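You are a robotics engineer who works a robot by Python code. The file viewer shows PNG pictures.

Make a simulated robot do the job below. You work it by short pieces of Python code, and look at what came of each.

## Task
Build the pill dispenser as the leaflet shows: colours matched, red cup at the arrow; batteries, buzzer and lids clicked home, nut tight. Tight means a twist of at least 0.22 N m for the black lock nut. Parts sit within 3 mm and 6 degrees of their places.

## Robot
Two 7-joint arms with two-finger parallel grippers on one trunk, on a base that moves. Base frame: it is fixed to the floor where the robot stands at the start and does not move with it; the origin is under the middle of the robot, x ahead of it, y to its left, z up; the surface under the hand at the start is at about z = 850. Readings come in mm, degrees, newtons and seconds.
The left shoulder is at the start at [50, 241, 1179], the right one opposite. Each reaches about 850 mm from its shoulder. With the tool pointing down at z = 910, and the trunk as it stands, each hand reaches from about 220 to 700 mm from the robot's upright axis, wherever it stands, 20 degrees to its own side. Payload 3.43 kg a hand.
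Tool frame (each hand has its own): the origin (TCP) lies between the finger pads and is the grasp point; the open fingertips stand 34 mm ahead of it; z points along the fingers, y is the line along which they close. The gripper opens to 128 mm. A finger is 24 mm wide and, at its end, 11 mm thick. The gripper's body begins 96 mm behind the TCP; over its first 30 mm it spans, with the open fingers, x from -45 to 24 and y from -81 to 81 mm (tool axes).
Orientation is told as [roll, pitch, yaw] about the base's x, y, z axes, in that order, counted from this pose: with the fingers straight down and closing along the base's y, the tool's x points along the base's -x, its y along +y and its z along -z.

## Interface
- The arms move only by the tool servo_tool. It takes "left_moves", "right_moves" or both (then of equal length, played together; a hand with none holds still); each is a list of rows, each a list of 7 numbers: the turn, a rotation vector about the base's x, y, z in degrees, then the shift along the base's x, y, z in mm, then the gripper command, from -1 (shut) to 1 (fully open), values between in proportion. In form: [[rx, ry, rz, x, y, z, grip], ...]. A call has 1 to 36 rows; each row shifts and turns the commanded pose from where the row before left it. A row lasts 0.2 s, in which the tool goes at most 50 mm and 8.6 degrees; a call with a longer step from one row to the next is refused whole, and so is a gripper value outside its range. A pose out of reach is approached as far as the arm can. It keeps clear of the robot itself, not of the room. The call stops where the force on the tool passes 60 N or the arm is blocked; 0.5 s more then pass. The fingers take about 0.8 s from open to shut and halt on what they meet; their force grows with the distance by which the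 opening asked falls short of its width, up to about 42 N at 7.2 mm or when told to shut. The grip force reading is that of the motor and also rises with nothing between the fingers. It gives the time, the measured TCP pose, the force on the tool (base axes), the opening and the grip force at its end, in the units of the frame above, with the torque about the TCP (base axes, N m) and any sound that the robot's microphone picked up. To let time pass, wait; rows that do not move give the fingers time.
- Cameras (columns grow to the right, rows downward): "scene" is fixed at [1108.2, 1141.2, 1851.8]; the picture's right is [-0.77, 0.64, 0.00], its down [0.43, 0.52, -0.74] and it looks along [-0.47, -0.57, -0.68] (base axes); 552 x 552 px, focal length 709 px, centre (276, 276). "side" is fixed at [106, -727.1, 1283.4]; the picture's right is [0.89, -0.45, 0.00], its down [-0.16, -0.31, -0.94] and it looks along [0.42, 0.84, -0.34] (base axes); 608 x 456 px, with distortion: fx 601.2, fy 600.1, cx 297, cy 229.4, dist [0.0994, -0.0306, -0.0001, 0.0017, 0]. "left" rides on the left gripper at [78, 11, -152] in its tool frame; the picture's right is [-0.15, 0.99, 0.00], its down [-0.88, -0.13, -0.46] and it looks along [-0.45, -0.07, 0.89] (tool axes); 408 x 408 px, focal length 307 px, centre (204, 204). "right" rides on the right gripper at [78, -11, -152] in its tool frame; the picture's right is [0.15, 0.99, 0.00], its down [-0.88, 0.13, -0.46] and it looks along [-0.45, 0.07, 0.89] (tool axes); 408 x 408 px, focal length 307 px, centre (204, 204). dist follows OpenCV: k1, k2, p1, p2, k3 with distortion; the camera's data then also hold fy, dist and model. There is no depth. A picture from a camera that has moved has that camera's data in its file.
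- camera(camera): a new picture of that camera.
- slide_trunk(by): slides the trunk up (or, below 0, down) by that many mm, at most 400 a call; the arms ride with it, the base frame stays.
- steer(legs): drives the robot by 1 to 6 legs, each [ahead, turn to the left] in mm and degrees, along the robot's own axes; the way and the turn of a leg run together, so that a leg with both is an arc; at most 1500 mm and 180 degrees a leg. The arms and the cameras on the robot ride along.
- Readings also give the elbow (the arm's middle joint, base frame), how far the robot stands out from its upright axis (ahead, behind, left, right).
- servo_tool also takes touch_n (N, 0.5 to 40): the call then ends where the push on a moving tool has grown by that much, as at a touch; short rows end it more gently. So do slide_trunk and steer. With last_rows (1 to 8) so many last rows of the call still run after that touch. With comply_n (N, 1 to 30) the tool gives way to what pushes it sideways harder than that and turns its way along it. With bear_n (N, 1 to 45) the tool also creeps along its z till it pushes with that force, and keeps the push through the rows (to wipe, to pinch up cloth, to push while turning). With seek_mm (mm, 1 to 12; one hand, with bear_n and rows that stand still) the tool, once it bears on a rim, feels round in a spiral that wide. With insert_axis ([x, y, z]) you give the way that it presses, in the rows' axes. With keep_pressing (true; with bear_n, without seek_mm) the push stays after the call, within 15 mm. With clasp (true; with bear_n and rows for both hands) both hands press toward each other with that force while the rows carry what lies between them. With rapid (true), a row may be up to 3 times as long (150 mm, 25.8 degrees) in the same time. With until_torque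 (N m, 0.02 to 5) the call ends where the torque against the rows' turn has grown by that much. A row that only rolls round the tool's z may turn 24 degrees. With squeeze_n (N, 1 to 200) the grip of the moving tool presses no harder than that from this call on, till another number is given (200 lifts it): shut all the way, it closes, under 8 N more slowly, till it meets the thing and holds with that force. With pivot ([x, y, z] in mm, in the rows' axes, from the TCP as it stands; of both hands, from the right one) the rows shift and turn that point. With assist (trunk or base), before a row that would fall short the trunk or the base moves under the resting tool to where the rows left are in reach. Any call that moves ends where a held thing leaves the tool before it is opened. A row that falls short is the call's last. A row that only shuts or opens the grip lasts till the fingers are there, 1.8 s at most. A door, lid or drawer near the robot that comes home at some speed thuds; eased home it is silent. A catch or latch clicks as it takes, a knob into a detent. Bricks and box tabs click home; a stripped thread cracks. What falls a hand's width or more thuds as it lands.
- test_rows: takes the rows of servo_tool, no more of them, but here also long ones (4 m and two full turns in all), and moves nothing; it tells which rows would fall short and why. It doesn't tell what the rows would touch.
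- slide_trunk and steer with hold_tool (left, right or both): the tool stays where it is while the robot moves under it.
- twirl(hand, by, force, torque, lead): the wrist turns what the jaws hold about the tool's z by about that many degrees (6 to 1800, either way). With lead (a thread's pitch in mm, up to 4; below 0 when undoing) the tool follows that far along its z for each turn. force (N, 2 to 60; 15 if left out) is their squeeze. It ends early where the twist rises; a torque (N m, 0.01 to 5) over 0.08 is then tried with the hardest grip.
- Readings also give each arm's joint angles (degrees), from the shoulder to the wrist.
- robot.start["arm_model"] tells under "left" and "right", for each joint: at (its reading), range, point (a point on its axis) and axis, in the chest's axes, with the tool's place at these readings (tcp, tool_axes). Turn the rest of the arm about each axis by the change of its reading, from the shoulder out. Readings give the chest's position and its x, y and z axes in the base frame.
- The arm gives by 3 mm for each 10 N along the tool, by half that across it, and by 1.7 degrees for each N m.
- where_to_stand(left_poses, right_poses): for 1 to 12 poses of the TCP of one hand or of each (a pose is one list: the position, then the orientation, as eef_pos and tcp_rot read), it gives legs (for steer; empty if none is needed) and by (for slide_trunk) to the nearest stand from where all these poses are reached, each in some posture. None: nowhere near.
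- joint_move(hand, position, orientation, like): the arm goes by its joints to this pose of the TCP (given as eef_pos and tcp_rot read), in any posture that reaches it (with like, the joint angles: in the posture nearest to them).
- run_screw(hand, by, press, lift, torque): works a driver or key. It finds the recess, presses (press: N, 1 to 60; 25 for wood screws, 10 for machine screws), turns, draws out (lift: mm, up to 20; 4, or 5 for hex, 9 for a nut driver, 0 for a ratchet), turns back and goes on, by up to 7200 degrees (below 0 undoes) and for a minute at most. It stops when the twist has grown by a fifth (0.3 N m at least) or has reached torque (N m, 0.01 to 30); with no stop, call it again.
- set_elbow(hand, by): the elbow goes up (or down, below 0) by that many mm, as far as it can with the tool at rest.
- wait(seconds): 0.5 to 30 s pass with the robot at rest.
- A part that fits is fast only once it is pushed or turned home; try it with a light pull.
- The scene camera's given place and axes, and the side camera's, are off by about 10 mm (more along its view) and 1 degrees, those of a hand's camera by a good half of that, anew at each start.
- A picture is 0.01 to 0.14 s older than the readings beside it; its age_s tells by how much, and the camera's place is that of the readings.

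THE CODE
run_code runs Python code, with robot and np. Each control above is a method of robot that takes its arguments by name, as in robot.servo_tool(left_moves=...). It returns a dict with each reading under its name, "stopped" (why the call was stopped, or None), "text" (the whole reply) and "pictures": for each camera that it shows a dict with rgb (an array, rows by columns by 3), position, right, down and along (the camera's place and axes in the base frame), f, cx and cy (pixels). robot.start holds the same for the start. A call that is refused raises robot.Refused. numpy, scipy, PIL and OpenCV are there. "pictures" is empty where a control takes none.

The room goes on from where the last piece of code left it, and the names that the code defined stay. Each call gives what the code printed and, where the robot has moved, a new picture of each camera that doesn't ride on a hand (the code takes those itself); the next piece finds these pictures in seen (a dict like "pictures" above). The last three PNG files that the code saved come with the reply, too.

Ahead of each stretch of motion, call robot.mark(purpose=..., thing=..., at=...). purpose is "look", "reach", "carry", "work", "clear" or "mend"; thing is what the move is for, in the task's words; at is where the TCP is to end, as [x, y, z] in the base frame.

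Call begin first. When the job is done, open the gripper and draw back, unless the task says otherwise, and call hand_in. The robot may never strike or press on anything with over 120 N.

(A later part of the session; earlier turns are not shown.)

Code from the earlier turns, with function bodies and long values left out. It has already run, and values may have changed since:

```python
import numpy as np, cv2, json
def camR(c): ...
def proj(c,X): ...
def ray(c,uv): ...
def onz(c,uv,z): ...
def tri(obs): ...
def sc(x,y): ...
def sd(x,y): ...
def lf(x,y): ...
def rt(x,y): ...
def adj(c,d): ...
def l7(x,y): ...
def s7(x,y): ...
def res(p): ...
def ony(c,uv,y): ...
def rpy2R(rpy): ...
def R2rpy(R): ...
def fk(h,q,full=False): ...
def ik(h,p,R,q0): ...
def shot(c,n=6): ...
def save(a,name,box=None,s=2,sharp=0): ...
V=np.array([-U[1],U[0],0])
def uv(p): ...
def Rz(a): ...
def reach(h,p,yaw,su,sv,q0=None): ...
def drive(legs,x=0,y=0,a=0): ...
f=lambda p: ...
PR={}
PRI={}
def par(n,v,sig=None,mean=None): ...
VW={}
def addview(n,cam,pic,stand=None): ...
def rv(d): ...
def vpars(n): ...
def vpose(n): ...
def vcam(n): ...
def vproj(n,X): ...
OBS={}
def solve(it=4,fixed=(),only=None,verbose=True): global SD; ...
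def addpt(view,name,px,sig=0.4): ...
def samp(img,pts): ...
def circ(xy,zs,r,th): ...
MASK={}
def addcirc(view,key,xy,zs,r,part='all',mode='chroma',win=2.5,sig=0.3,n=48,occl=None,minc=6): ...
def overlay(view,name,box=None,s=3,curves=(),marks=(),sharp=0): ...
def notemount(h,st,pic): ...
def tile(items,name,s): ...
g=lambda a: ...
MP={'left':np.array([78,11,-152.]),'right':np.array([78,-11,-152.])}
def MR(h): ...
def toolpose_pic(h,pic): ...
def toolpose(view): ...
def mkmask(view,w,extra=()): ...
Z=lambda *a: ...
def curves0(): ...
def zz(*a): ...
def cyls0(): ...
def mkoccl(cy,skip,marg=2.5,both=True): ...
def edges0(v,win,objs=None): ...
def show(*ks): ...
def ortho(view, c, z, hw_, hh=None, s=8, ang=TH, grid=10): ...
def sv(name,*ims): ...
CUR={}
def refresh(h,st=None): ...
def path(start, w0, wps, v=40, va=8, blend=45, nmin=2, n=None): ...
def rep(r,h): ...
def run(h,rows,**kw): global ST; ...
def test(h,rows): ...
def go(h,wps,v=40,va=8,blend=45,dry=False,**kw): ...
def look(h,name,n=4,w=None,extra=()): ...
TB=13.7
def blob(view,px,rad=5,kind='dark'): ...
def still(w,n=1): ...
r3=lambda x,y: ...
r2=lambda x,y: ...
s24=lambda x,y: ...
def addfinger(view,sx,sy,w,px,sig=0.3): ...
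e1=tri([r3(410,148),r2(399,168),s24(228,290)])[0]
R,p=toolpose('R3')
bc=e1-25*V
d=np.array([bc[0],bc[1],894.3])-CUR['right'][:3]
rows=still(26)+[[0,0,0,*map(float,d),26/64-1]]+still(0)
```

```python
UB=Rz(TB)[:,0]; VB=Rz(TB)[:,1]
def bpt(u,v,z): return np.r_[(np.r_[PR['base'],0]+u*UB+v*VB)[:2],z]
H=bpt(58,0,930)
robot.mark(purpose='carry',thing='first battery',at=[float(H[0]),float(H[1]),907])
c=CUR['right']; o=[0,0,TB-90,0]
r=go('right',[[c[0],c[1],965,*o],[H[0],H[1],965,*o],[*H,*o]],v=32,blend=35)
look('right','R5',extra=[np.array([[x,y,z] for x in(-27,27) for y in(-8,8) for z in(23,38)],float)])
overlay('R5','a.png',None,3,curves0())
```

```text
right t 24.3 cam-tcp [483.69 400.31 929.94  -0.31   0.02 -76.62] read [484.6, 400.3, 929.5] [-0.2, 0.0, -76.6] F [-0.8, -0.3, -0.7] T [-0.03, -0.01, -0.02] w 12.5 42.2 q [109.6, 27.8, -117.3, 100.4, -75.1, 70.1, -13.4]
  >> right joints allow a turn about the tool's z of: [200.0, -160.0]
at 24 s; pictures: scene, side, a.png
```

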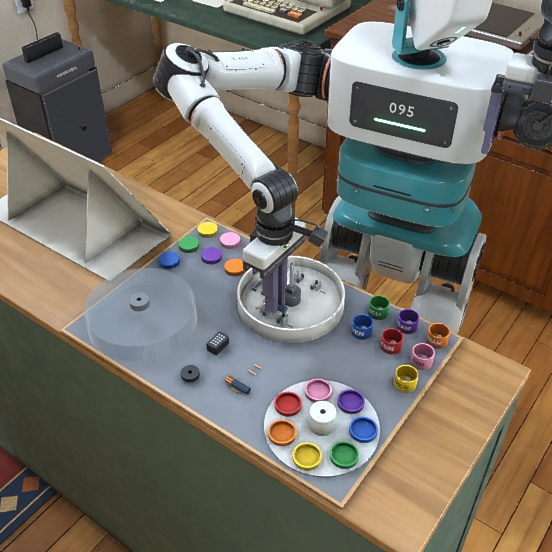

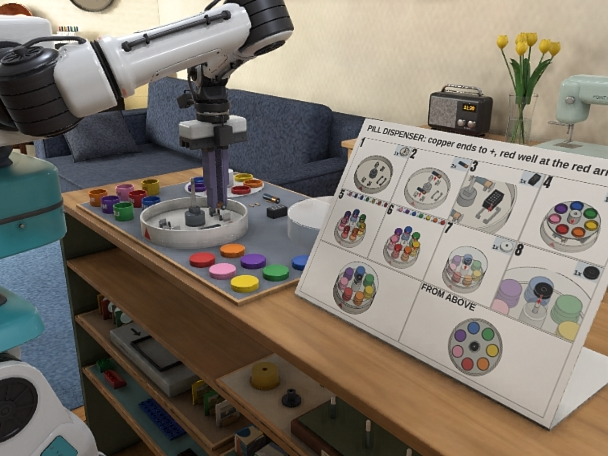

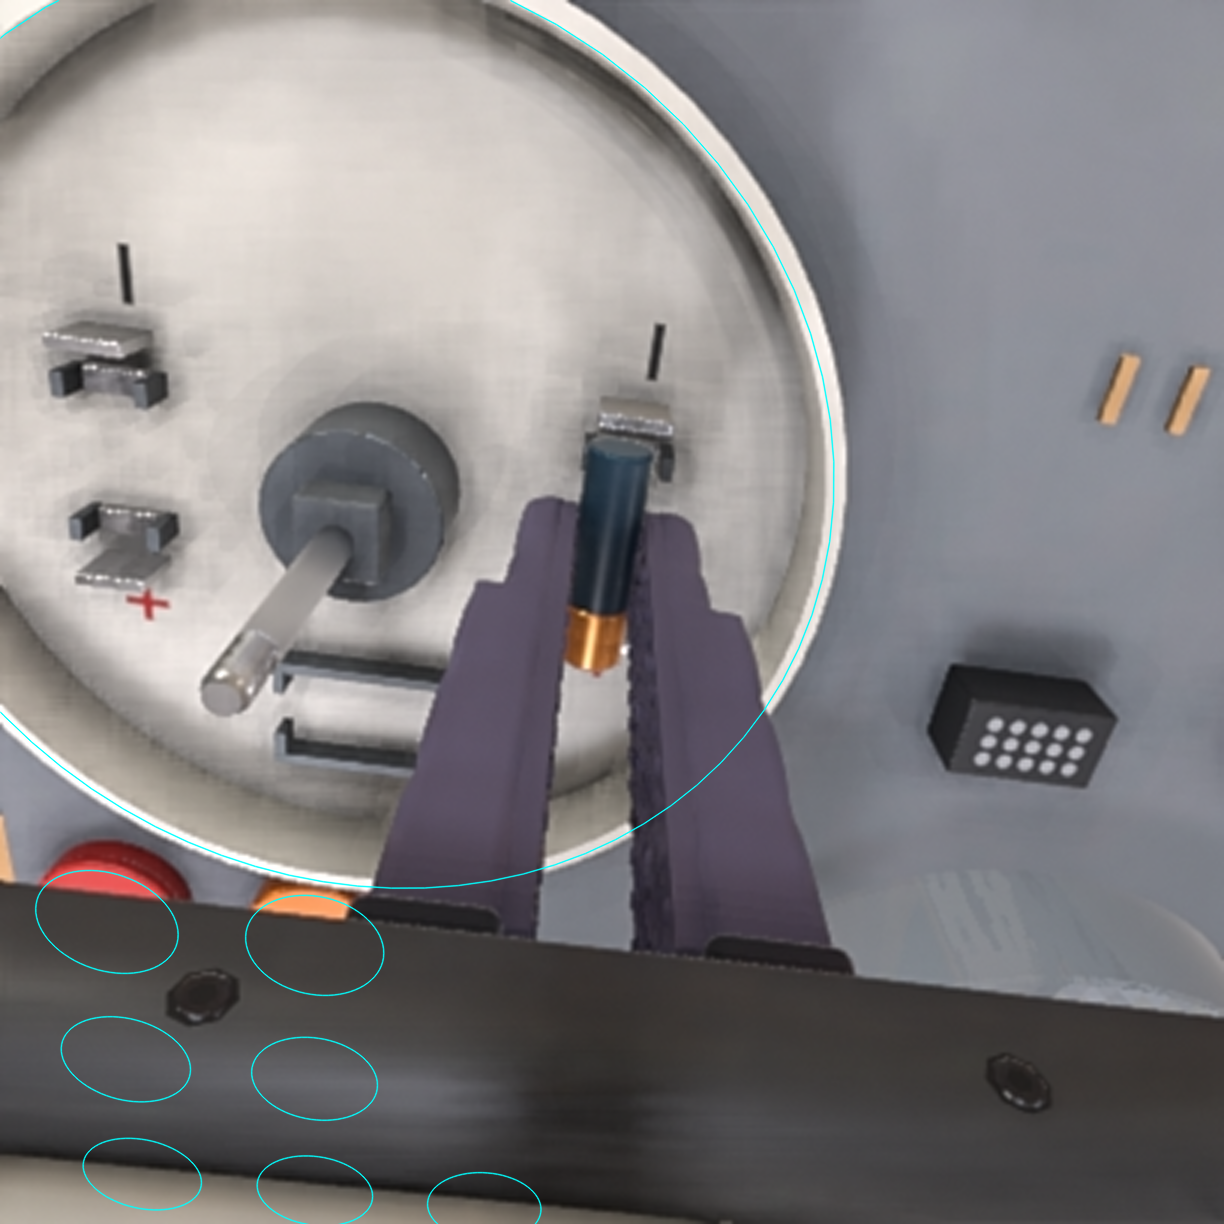

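```python
for n in PRI:
    if n.startswith('v_'): PRI[n]=(np.zeros(6),np.array([0.07]*3+[0.6]*3))
def addview(n,cam,pic,stand=None):
    VW[n]=dict(cam=cam,pic=pic,R=camR(pic),p=np.array(pic['position'],float),stand=stand,lab=cv2.cvtColor((pic['rgb']/255).astype(np.float32),cv2.COLOR_RGB2Lab))
    if cam in('left','right'): par('v_'+n,np.zeros(6),[0.07]*3+[0.6]*3)
def toolv(view):
    h=VW[view]['cam']; d=PR['cam_'+h]; R,p=vpose(view)
    Rn=R@rv(d[:3]).T; pn=p-Rn@d[3:]; Rt=Rn@MR(h).T
    return Rt,pn-Rt@MP[h]+Rt@PR['tip_'+h]
addpt('R5','p_plus1',blob('R5',(147/3,604/3),8,'red'),0.3); addpt('R5','p_minus1',blob('R5',(125/3,273/3),12),0.3); addpt('R5','p_minus2',blob('R5',(656/3,352/3),12),0.3)
addpt('R5','p_buz',(1032.5/3,747/3),0.3); addpt('R5','p_post',(225/3,695/3),0.5)
solve(2)
for win in(3,2):
    edges0('R5',win,['base']); solve(2)
show('cam_right','tip_right','v_R1','v_R2','v_R3','v_R5','z_mat','base','p_plus1','p_plus2','p_minus1','p_minus2','p_post','p_buz')
for k in OBS:
    if k[0]=='R5' and k[1].startswith('p_'): print(k,OBS[k][1]())
R,p=toolv('R5'); print(p,R2rpy(R))
zf=PR['p_plus1'][2]
sv('a.png',ortho('R5',bpt(-58,0,0),zf+10,45,25,s=14,ang=TB,grid=5))
sv('b.png',ortho('R5',bpt(58,0,0),zf+10,45,25,s=14,ang=TB,grid=5))
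pb=p+30.6*R[:,2]; sv('c.png',ortho('R5',pb,pb[2],45,25,s=14,ang=R2rpy(R)[2]+90,grid=5))
```

```text
rms 1.19 3864
rms 1.21 3902
rms 1.2 3901
cam_right [ 0.38 -0.23 -0.02  2.21 -2.67  2.78] [0.08 0.08 0.06 0.68 0.77 1.1 ]
tip_right [-0.    0.5   1.63] [0.57 0.55 1.11]
v_R1 [ 0.01  0.02 -0.07 -0.06 -0.22  0.42] [0.06 0.06 0.05 0.54 0.52 0.46]
v_R2 [ 0.   -0.01  0.04  0.33  0.19 -0.94] [0.06 0.06 0.05 0.42 0.4  0.38]
v_R3 [ 0.02 -0.02  0.02 -0.07 -0.47 -0.81] [0.07 0.07 0.06 0.41 0.4  0.4 ]
v_R5 [-0.03  0.01  0.01 -0.22  0.52  1.18] [0.06 0.06 0.06 0.42 0.41 0.42]
z_mat [858.89] [1.34]
base [430.67 385.57] [0.49 0.49]
p_plus1 [384.27 333.24 869.59] [0.53 0.53 1.37]
p_plus2 [497.52 360.59 869.26] [0.56 0.55 1.37]
p_minus1 [367.58 410.08 870.08] [0.54 0.54 1.39]
p_minus2 [479.87 438.65 869.7 ] [0.54 0.54 1.4 ]
p_post [429.77 385.25 963.4 ] [0.57 0.59 1.34]
p_buz [611.19 382.73 876.9 ] [0.67 0.61 1.4 ]
('R5', 'p_plus1') [ 0.04 -0.1 ]
('R5', 'p_minus1') [-0.21  8.88]
('R5', 'p_minus2') [0.08 0.92]
('R5', 'p_buz') [0.06 0.11]
('R5', 'p_post') [ 0.18 -0.28]
[483.84 398.66 929.22] [ -0.29  -0.01 -76.62]
at 24 s; pictures: a.png, b.png, c.png
```

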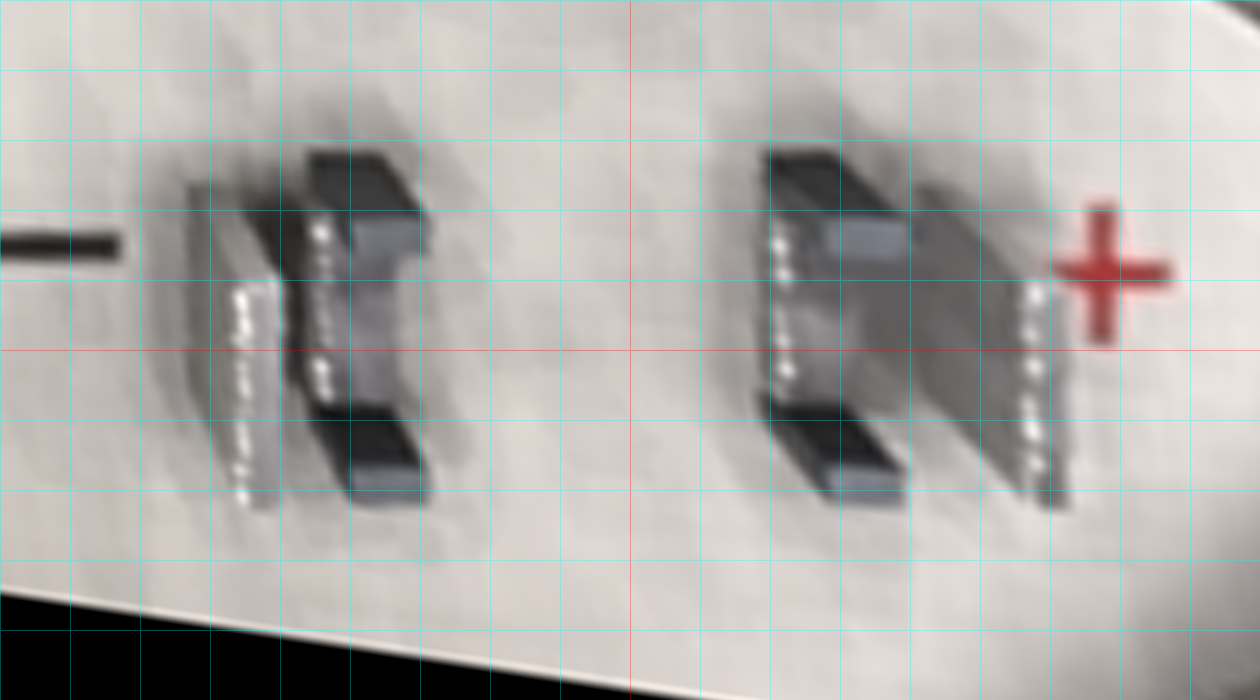

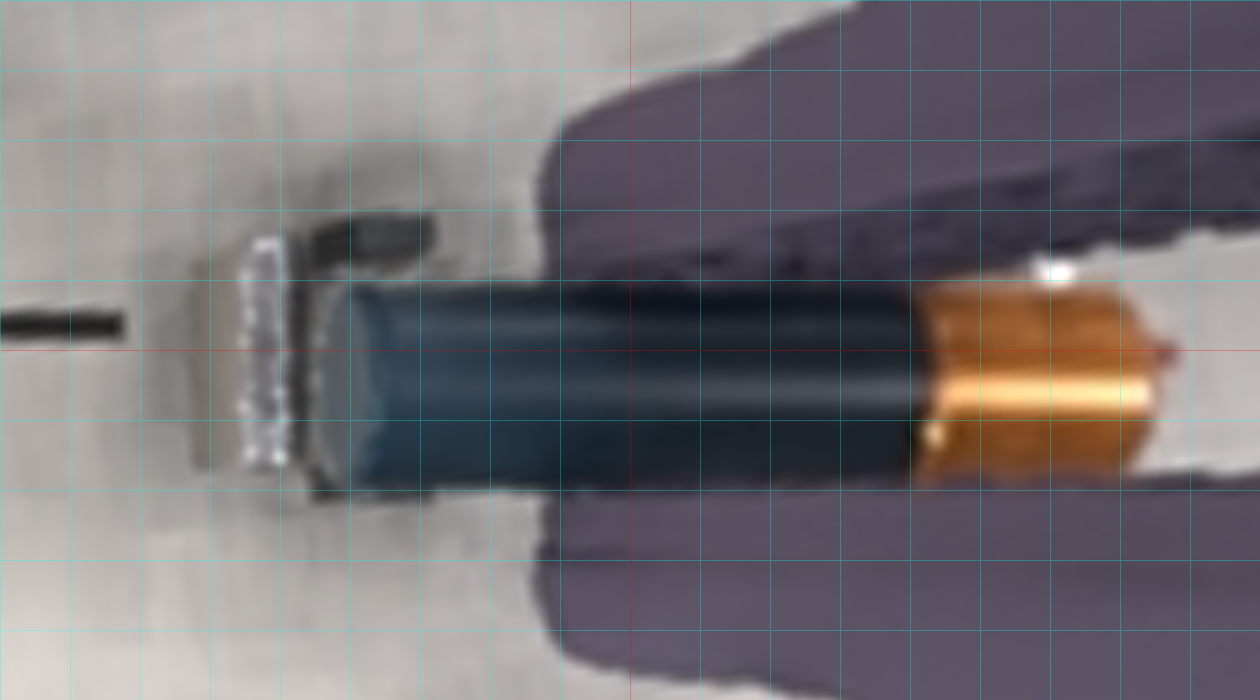

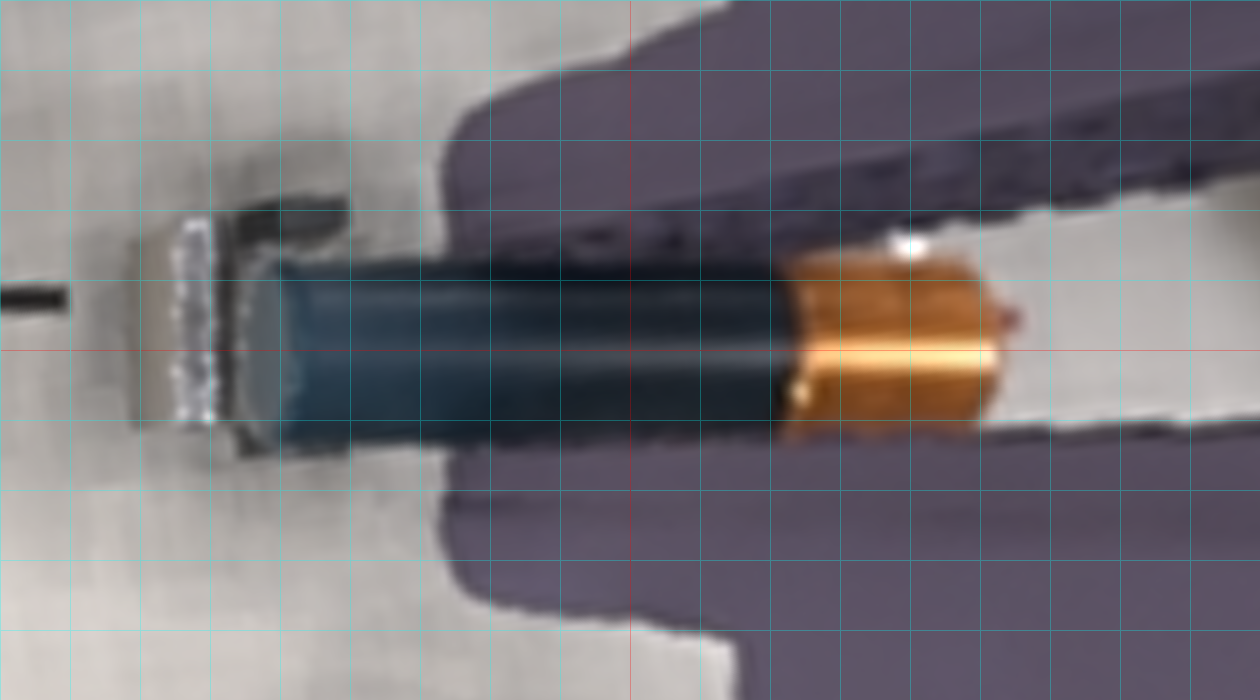

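```python
OBS.pop(('R5','p_minus1')); 
def setcur(view):
    h=VW[view]['cam']; R,p=toolv(view); rpy=R2rpy(R); rpy[2]+=360*round((CUR[h][5]-rpy[2])/360); CUR[h]=np.r_[p,rpy]; return CUR[h]
def down(d,step,w): 
    n=int(np.ceil(abs(d)/step)); return [[0,0,0,0,0,-d/n,float(np.clip(w/64-1,-1,1))]]*n
setcur('R5'); T=bpt(58,-0.7,926)
rows=path(CUR['right'],0,[[*T,0,0,TB-90,0]],nmin=2)+down(20,2.5,0)
print(np.array(rows)[:3])
r=run('right',rows,touch_n=5)
look('right','R6',extra=[np.array([[x,y,z] for x in(-27,27) for y in(-8,8) for z in(23,38)],float)])
overlay('R6','a.png',(130,110,290,270),7,[],sharp=0.01)
```

```text
[[ 0.05 -0.17  0.2   2.04 -0.02 -1.97 -1.  ]
 [ 0.03 -0.11  0.12  1.3  -0.01 -1.25 -1.  ]
 [ 0.    0.    0.    0.    0.   -2.5  -1.  ]]
right t 26.5 cam-tcp [488.17 398.6  916.3    0.02  -0.46 -76.24] read [489.0, 399.4, 915.5] [0.0, -0.5, -76.1] F [0.5, -3.0, -1.2] T [-0.02, -0.04, 0.05] w 12.5 41.7 q [108.3, 26.9, -118.7, 99.5, -76.4, 68.6, -13.7]
  >> right joints allow a turn about the tool's z of: [200.0, -160.0] | stopped in row 9 (right hand): the force on the tool changed by as much as was asked; the commanded pose now lies on the row's line, as far along as the tool got
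at 26 s; pictures: scene, side, a.png
```

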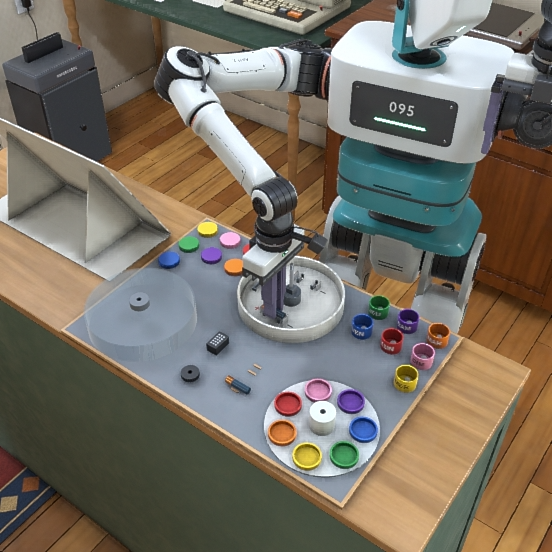

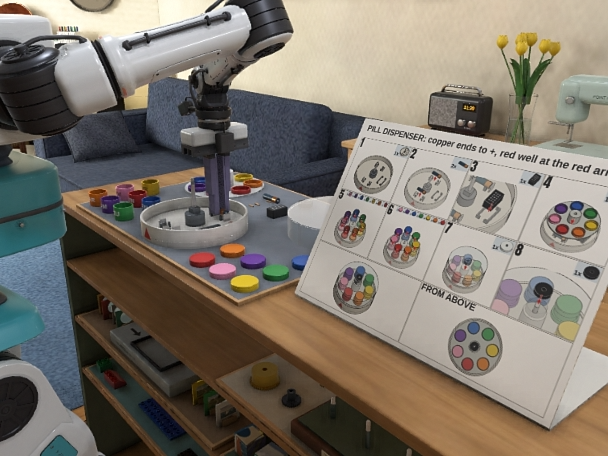

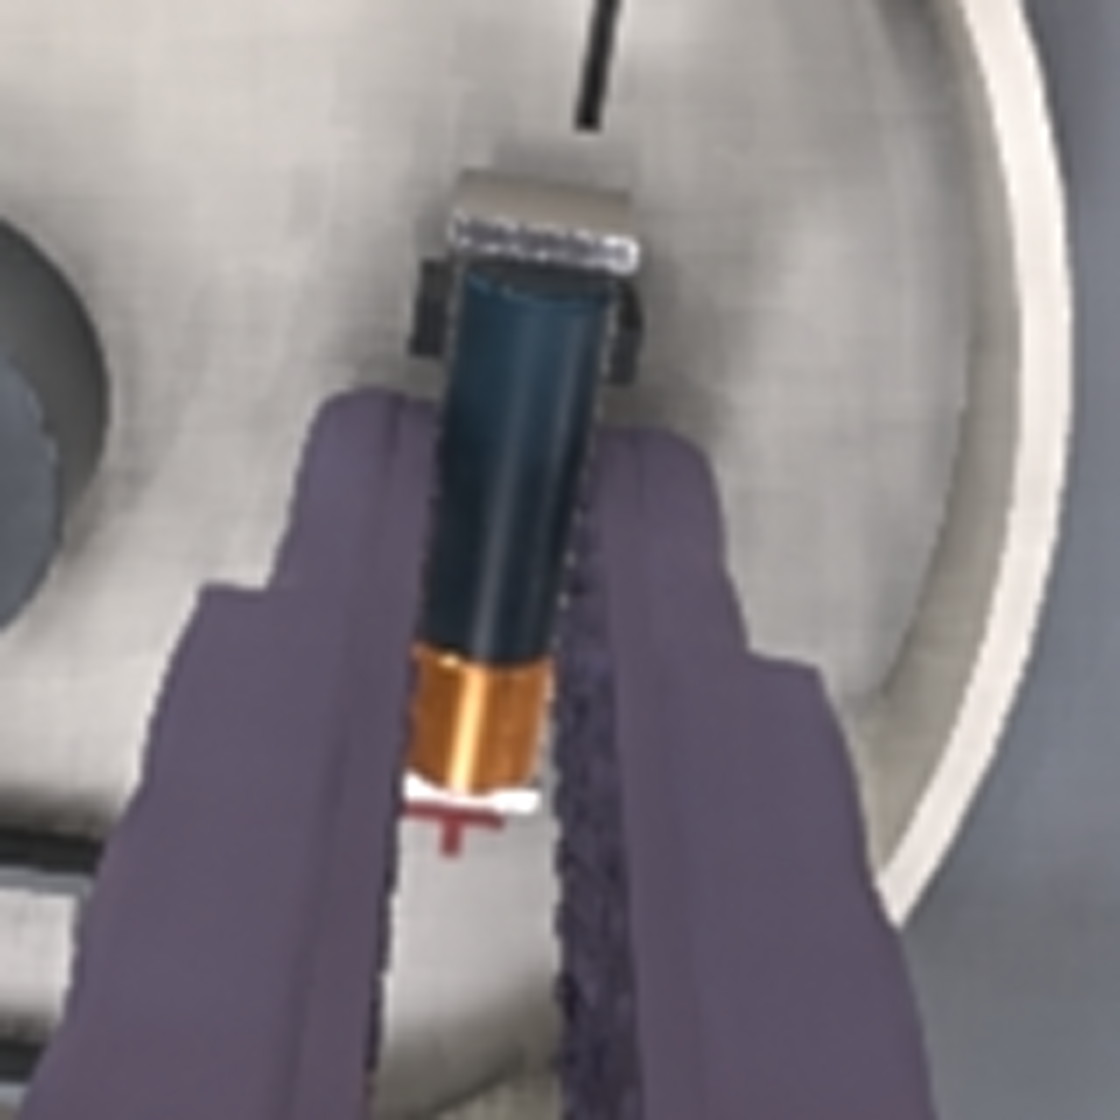

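```python
robot.mark(purpose='work',thing='first battery',at=[float(T[0]),float(T[1]),910])
d=-0.6*UB-0.4*VB
rows=[[0,0.3,0,float(d[0]),float(d[1]),0,-1]]+still(0,5)
r=run('right',rows,bear_n=18)
look('right','R7',extra=[np.array([[x,y,z] for x in(-27,27) for y in(-8,8) for z in(23,38)],float)])
overlay('R7','a.png',(130,110,290,270),7,[],sharp=0.01)
```

```text
right t 27.9 cam-tcp [486.95 397.98 912.02   0.09   0.05 -76.21] read [487.5, 399.2, 911.3] [0.2, 0.1, -76.3] F [-0.9, -5.9, 17.9] T [-0.15, 0.01, 0.02] w 12.5 42.3 q [107.5, 27.2, -118.7, 99.6, -77.1, 67.9, -13.7]
  >> right joints allow a turn about the tool's z of: [200.0, -160.0] | heard: snap
at 28 s; pictures: scene, side, a.png
```

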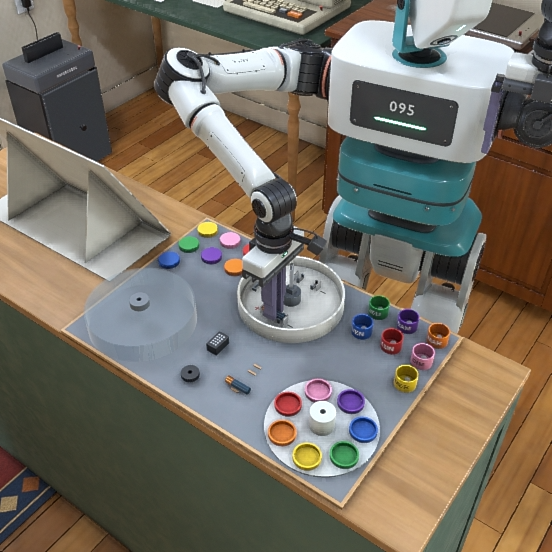

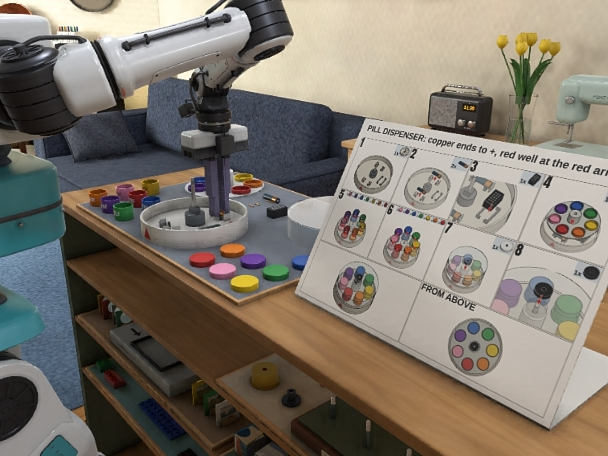

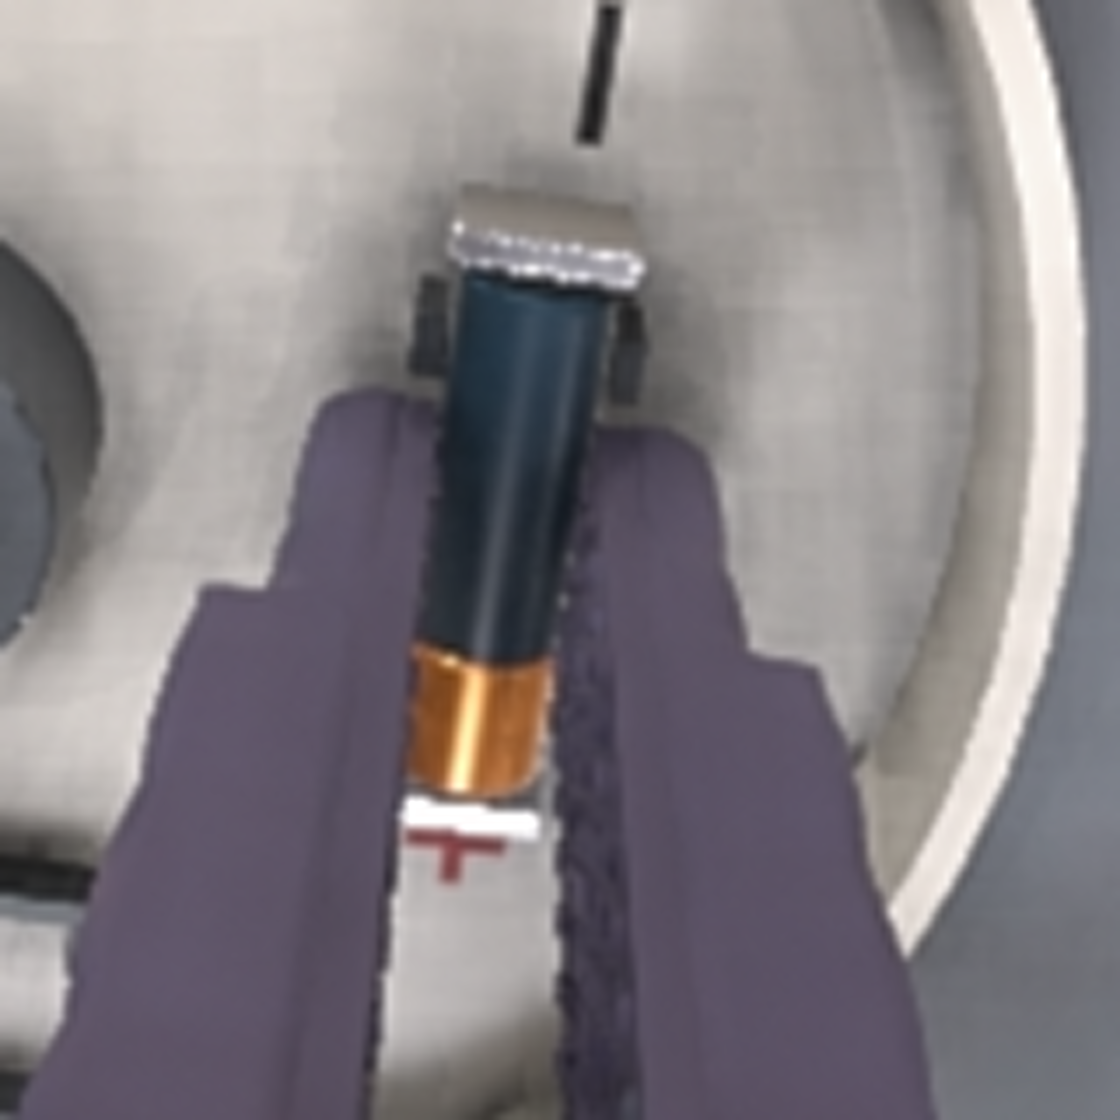

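```python
e2=tri([r3(1143,253),r2(963,253),s24(652,185)])[0]; e1=tri([r3(410,148),r2(399,168),s24(228,290)])[0]
ch=tri([r3(940,527),r2(812,482),s24(735,315)])[0]
bc2=e2-25.3*V; print(e1,e2,bc2,ch)
refresh('right'); c=CUR['right']; o=[0,0,TB-90]
robot.mark(purpose='reach',thing='second battery',at=[float(bc2[0]),float(bc2[1]),895])
rows=still(28)+path(c,28,[[c[0],c[1],965,*o,28],[bc2[0],bc2[1],965,*o,30],[bc2[0],bc2[1],918,*o,30]],v=38,blend=35)
print(test('right',rows))
r=run('right',rows)
look('right','R8')
overlay('R8','a.png',None,3,curves0())
```

```text
[588.02 494.99 865.15] [636.82 506.68 865.11] [642.77 482.09 865.11] [635.06 481.46 859.58]
every row is in reach
right t 31.1 cam-tcp [642.24 481.47 908.88  -0.45   0.08 -76.28] read [642.0, 482.4, 908.7] [-0.4, 0.1, -76.3] F [0.5, 0.3, -0.5] T [0.01, 0.0, 0.02] w 29.7 0.0 q [92.6, 1.9, -111.5, 32.4, -70.0, 81.2, -51.2]
  >> right joints allow a turn about the tool's z of: [230.0, -120.0]
at 31 s; pictures: scene, side, a.png
```

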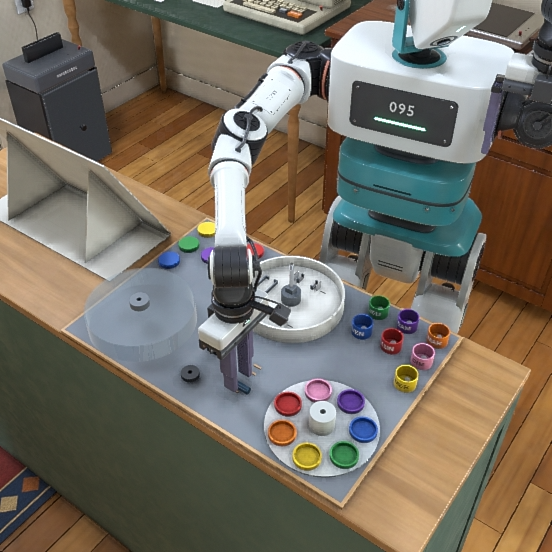

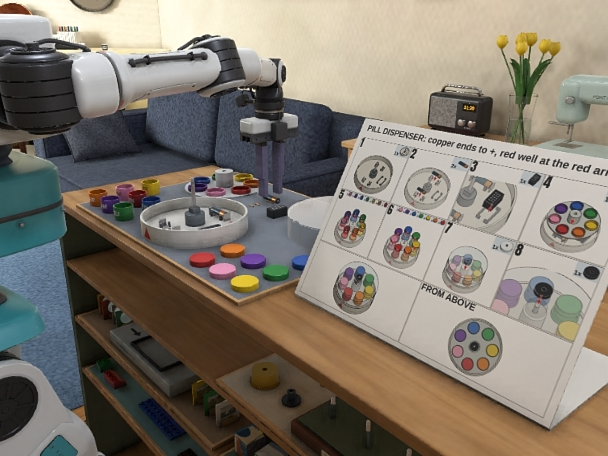

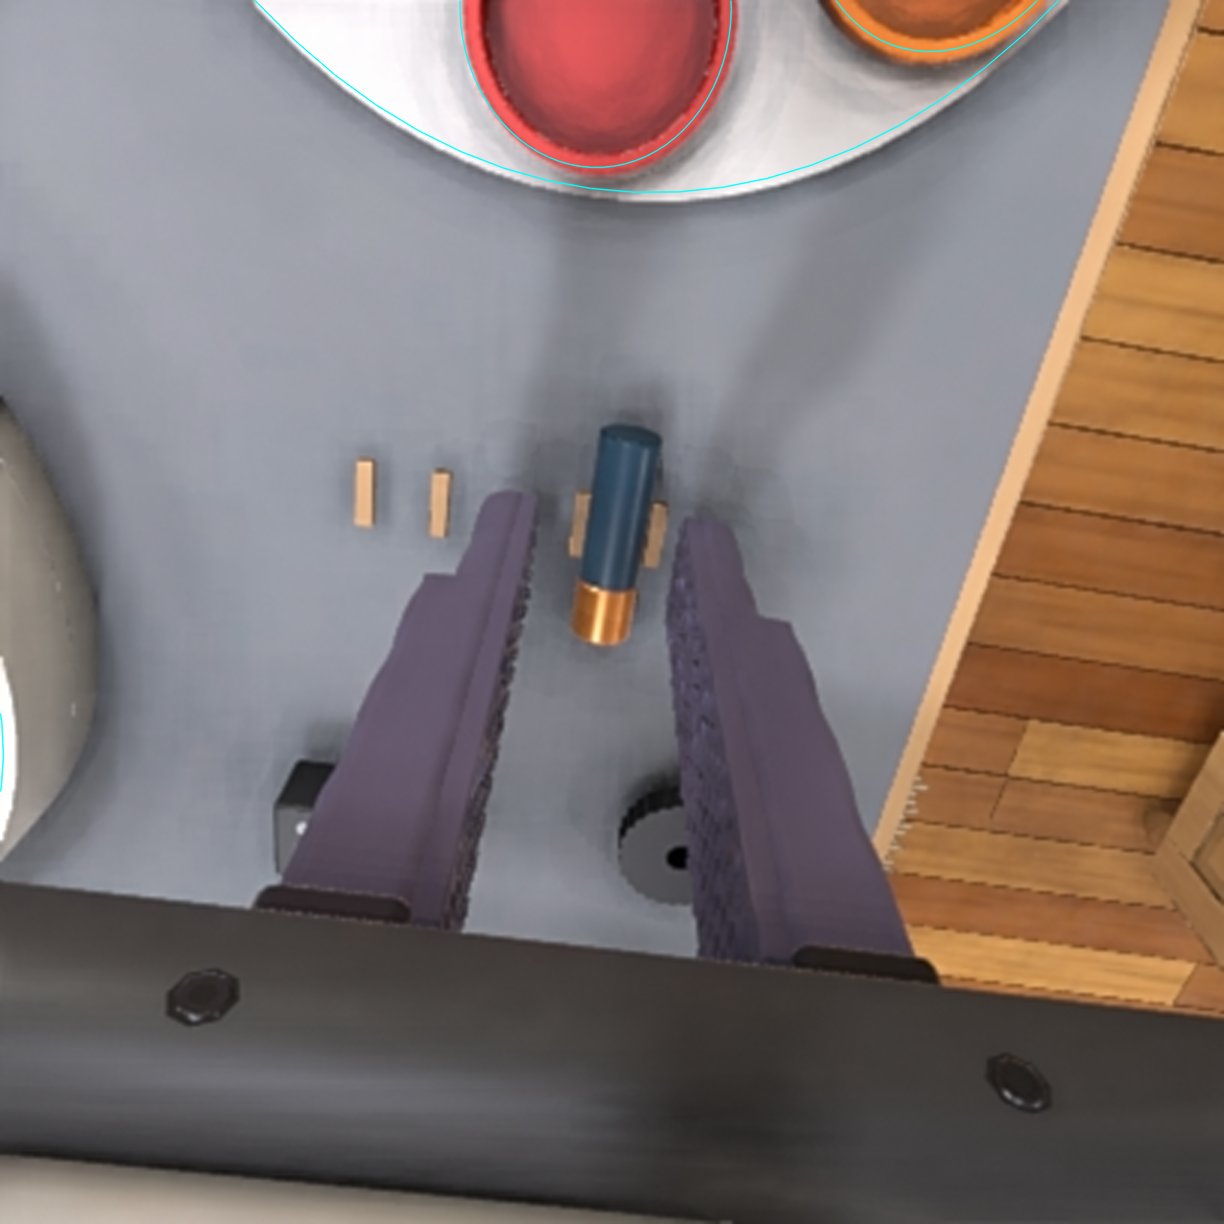

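```python
for win in(4,2):
    edges0('R8',win); solve(2)
show('v_R8','z_mat','tip_right')
e2=tri([r3(1143,253),r2(963,253),s24(652,185)])[0]; ch=tri([r3(940,527),r2(812,482),s24(735,315)])[0]
print(e2,ch,setcur('R8'),toolv('R3')[1])
bc2=e2-25.3*V
sv('a.png',ortho('R8',bc2,e2[2],45,25,s=14,ang=TB,grid=5))
```

```text
rms 1.22 3949
rms 1.2 3953
v_R8 [ 0.03 -0.03 -0.   -0.53 -0.87  0.2 ] [0.07 0.07 0.07 0.39 0.39 0.47]
z_mat [858.96] [1.32]
tip_right [0.14 0.39 1.68] [0.57 0.55 1.11]
[637.03 506.58 865.24] [635.27 481.35 859.71] [641.24 482.06 908.22  -0.48   0.1  -76.29] [595.2  470.49 892.84]
at 31 s; pictures: a.png
```

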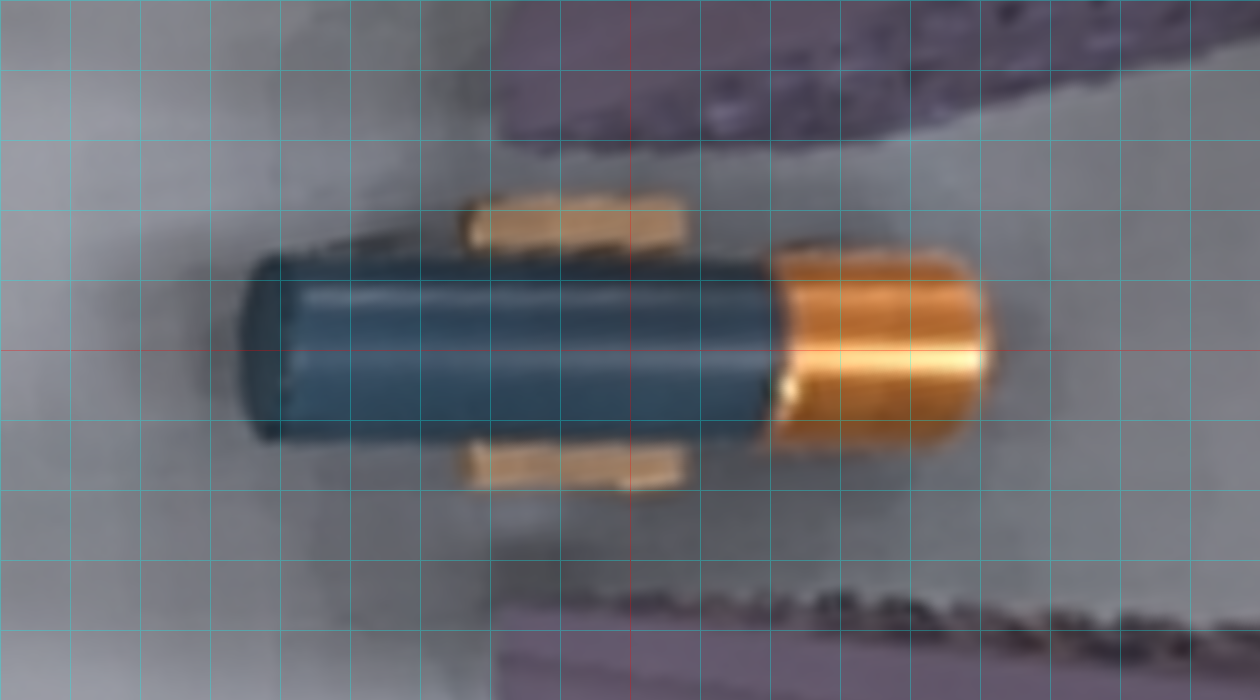

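```python
g2=bc2+1.2*V; o=[0,0,TB-90]
rows=path(CUR['right'],30,[[g2[0],g2[1],895.5,*o,26]],v=10)+still(0)
r=run('right',rows)
assert 11<r['right_grip_width']<14.5
c=CUR['right'].copy(); H=bpt(-58,-0.3,929); M=bpt(30,75,0); M2=bpt(-58,50,0)
robot.mark(purpose='carry',thing='second battery',at=[float(H[0]),float(H[1]),912])
rows=path(c,0,[[c[0],c[1],960,*o,0],[M[0],M[1],985,*o,0],[M2[0],M2[1],975,*o,0],[H[0],H[1],960,*o,0],[*H,*o,0]],v=36,blend=40)
print(test('right',rows))
```

```text
right t 32.6 cam-tcp [645.09 484.32 894.81   0.09  -0.05 -76.21] read [644.4, 485.5, 895.4] [0.2, -0.1, -76.3] F [-0.3, -0.5, -0.9] T [-0.01, -0.04, -0.01] w 12.7 42.4 q [91.0, 0.7, -111.8, 30.2, -70.7, 79.9, -52.0]
  >> right joints allow a turn about the tool's z of: [230.0, -120.0]
every row is in reach
at 33 s; pictures: scene, side
```

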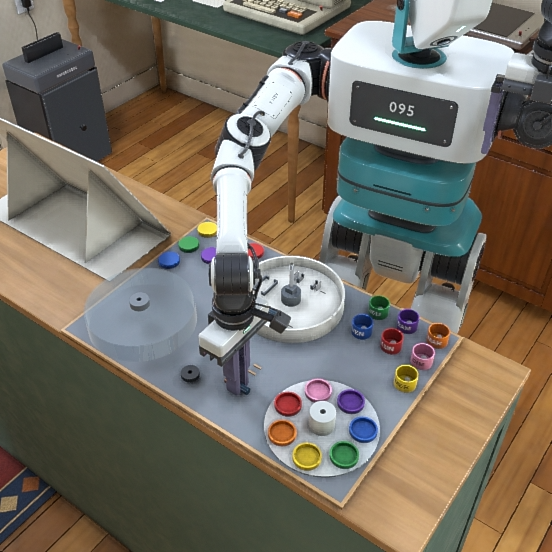

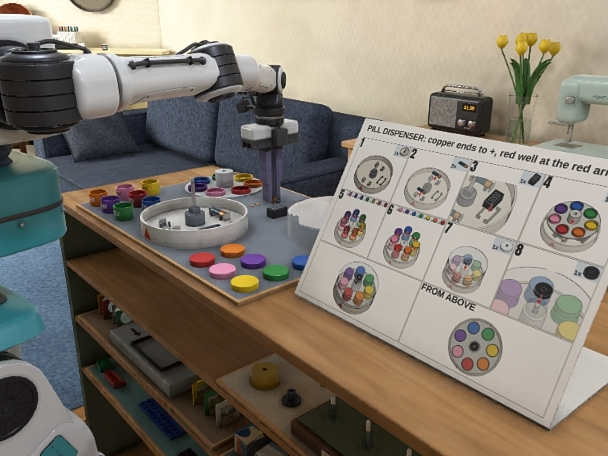

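```python
r=run('right',rows)
EB=[np.array([[x,y,z] for x in(-27,27) for y in(-8,8) for z in(23,38)],float)]
look('right','R9',extra=EB)
def autopts(v,ks):
    for k in ks:
        p0=vproj(v,PR['p_'+k])[0]
        if not(12<p0[0]<396 and 12<p0[1]<396) or MASK[v][int(p0[1])-8:int(p0[1])+8,int(p0[0])-8:int(p0[0])+8].any(): continue
        addpt(v,'p_'+k,blob(v,p0,8 if 'plus' in k else 12,'red' if 'plus' in k else 'dark'),0.3 if 'plus' in k else 0.5)
for win in(4,2):
    edges0('R9',win,['base','cup','lid']); solve(2)
overlay('R9','a.png',None,3,curves0(),[np.array([PR['p_'+k] for k in('plus1','plus2','minus1','minus2','post')])])
show('v_R9','base'); print(setcur('R9'))
R,p=toolv('R9'); pb=p+30.6*R[:,2]; sv('c.png',ortho('R9',pb,pb[2],45,25,s=14,ang=R2rpy(R)[2]+90,grid=5))
sv('b.png',ortho('R9',bpt(-58,0,0),PR['p_plus1'][2]+11.2,45,25,s=14,ang=TB,grid=5))
```

```text
right t 35.9 cam-tcp [373.27 371.63 929.26   0.12  -0.01 -76.26] read [372.8, 373.4, 929.9] [0.2, -0.1, -76.3] F [1.0, 0.0, -0.6] T [0.04, 0.0, -0.01] w 12.7 42.4 q [115.2, 27.5, -118.8, 123.7, -79.5, 64.7, 8.6]
  >> right joints allow a turn about the tool's z of: [180.0, -180.0]
rms 1.21 4004
rms 1.2 4002
v_R9 [-0.02 -0.    0.01  0.1   0.3   0.54] [0.06 0.06 0.07 0.41 0.39 0.37]
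base [430.79 385.68] [0.47 0.46]
[373.76 371.09 928.93   0.12  -0.03 -76.26]
at 36 s; pictures: scene, side, a.png, c.png, b.png
```

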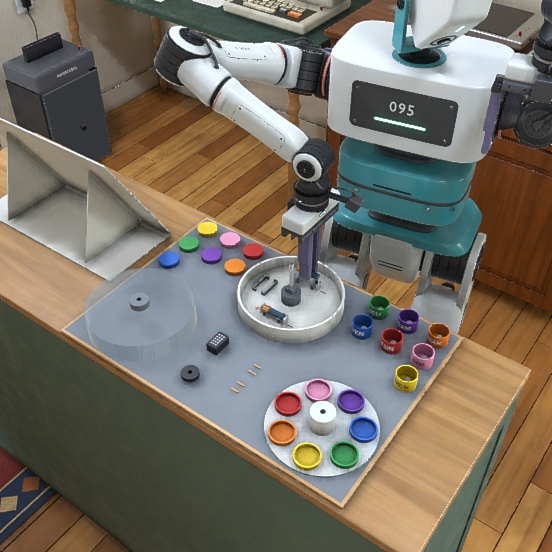

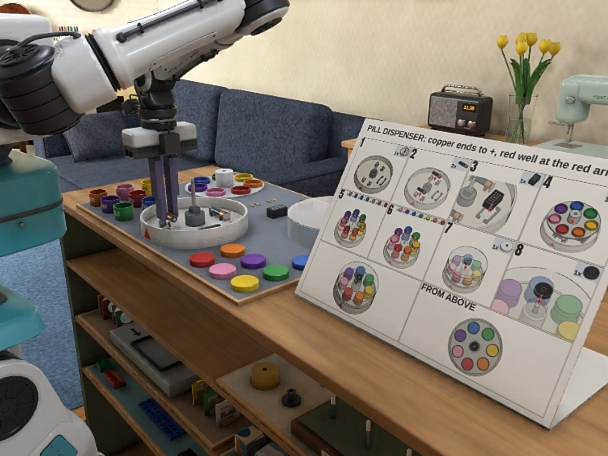

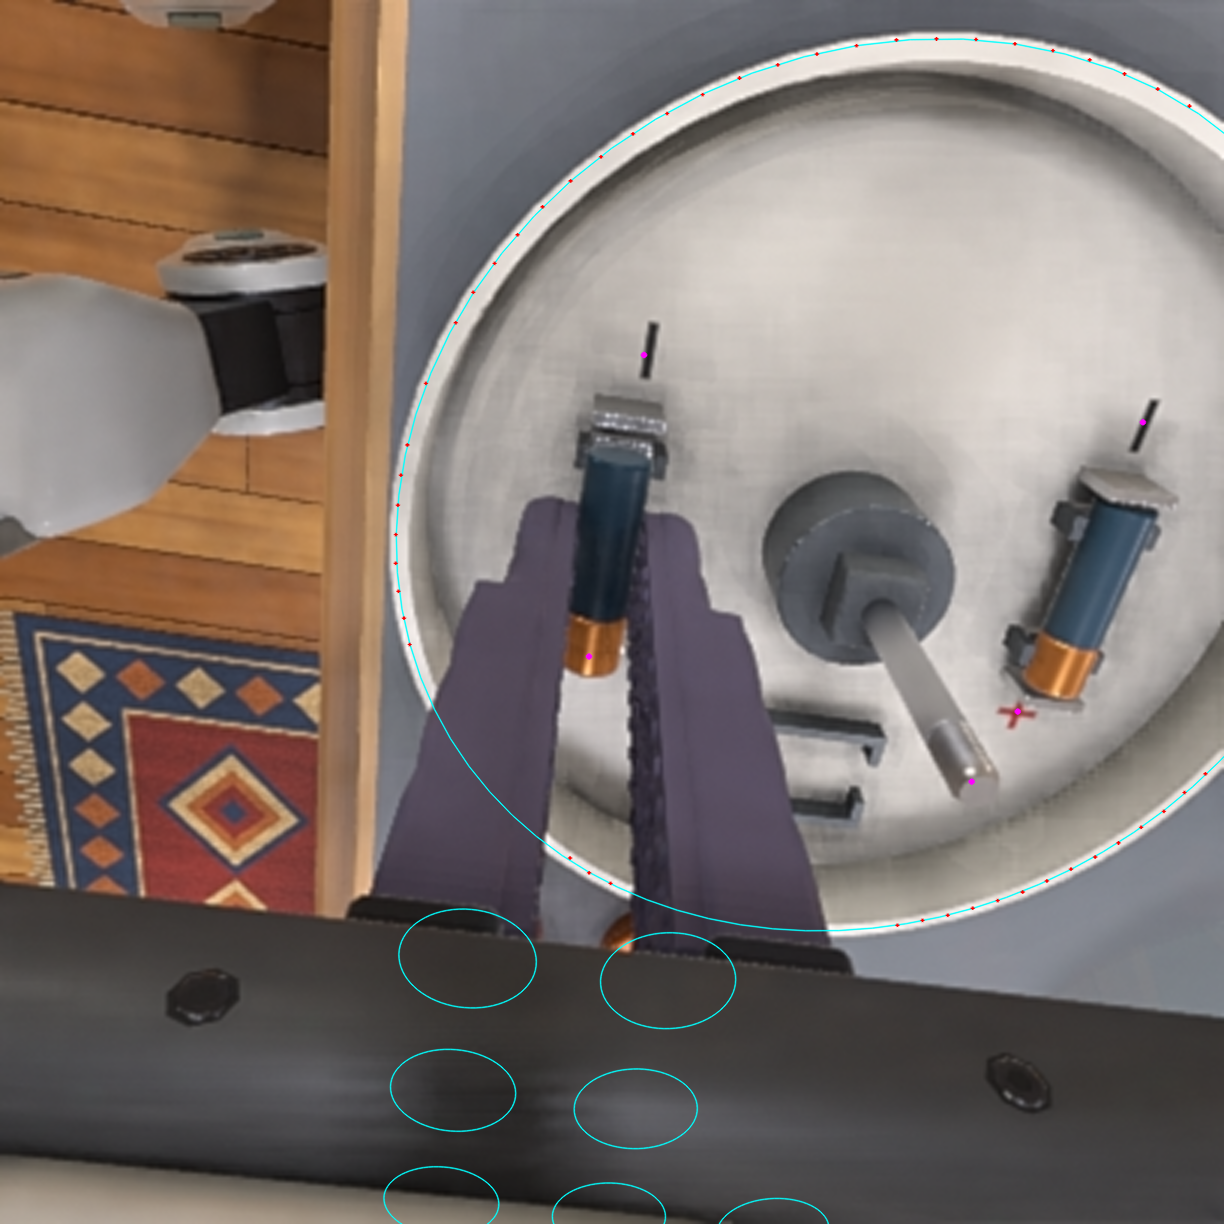

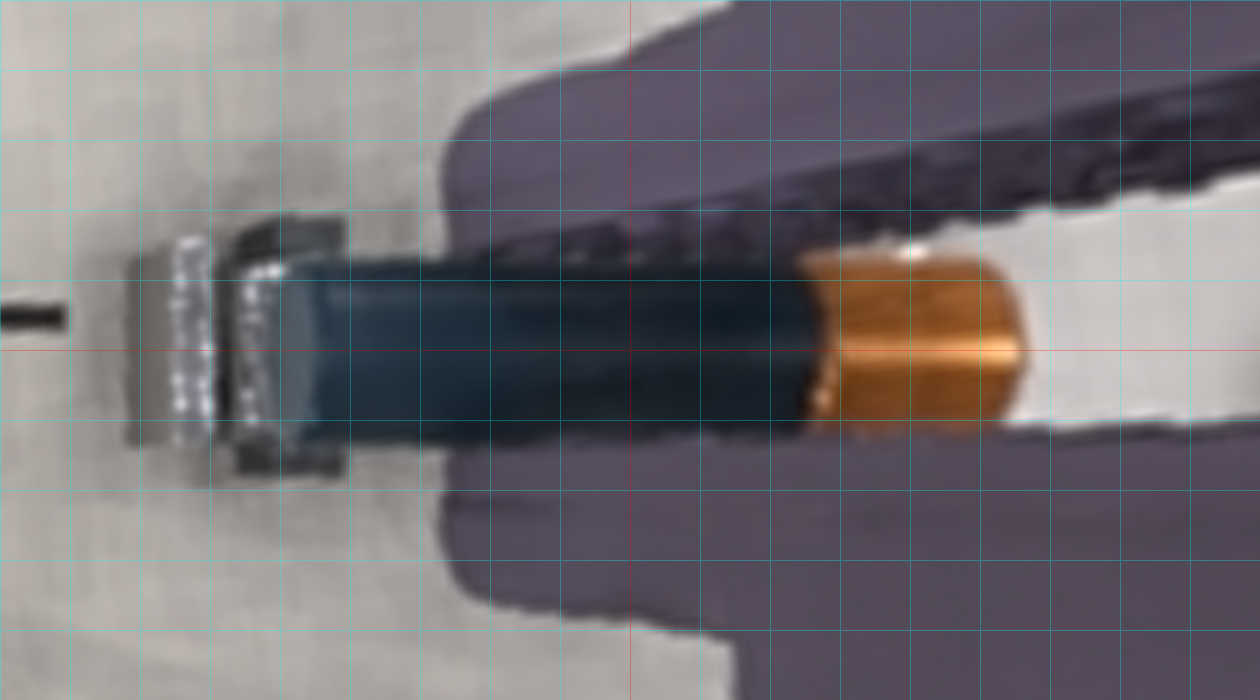

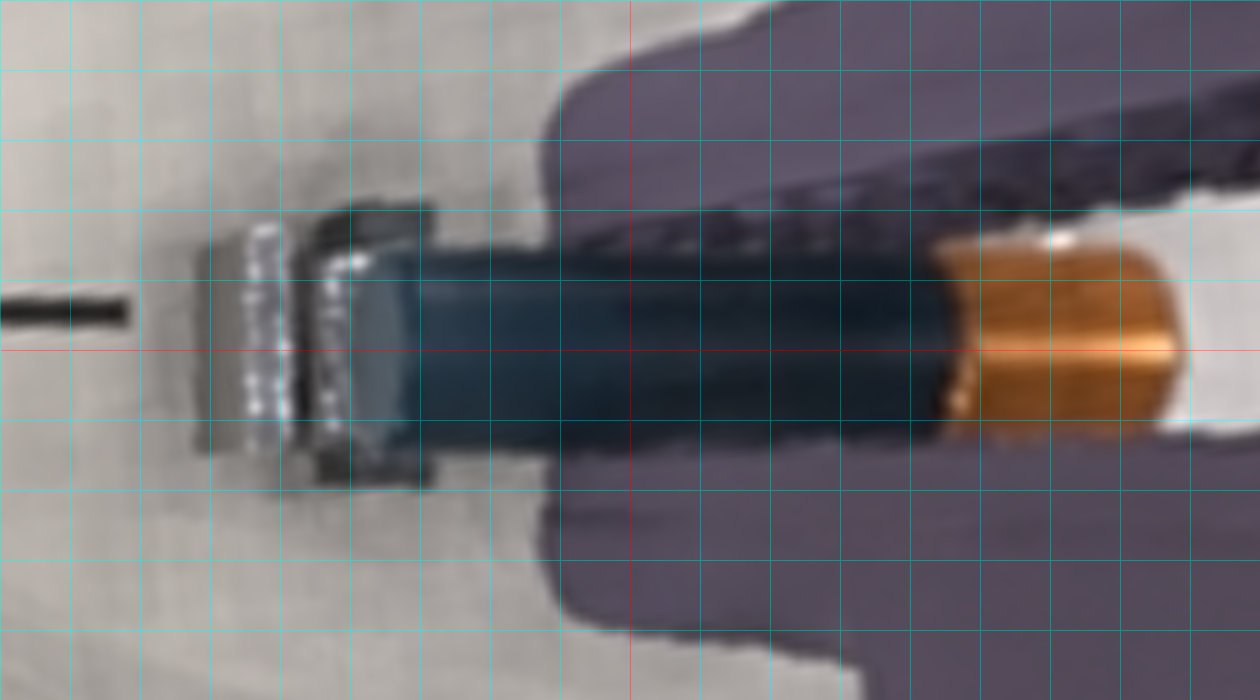

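```python
T=bpt(-57.8,0,926); o=[0,0,TB-90]
robot.mark(purpose='work',thing='second battery',at=[float(T[0]),float(T[1]),912])
rows=path(CUR['right'],0,[[*T,*o,0]],nmin=2)+down(24,2.4,0)
r=run('right',rows,touch_n=16)
look('right','R10',extra=EB)
overlay('R10','a.png',(130,110,290,270),7,[],sharp=0.01)
```

```text
right t 38.9 cam-tcp [373.95 372.63 910.54   0.19   0.08 -76.29] read [374.9, 372.7, 911.6] [0.2, 0.0, -76.3] F [-1.5, 0.0, 1.9] T [0.03, 0.06, 0.01] w 12.7 42.0 q [112.8, 26.9, -120.3, 123.2, -82.7, 63.3, 9.6]
  >> right joints allow a turn about the tool's z of: [180.0, -180.0] | heard: snap | stopped in row 12 (right hand): the force on the tool changed by as much as was asked; the commanded pose now lies on the row's line, as far along as the tool got
at 39 s; pictures: scene, side, a.png
```

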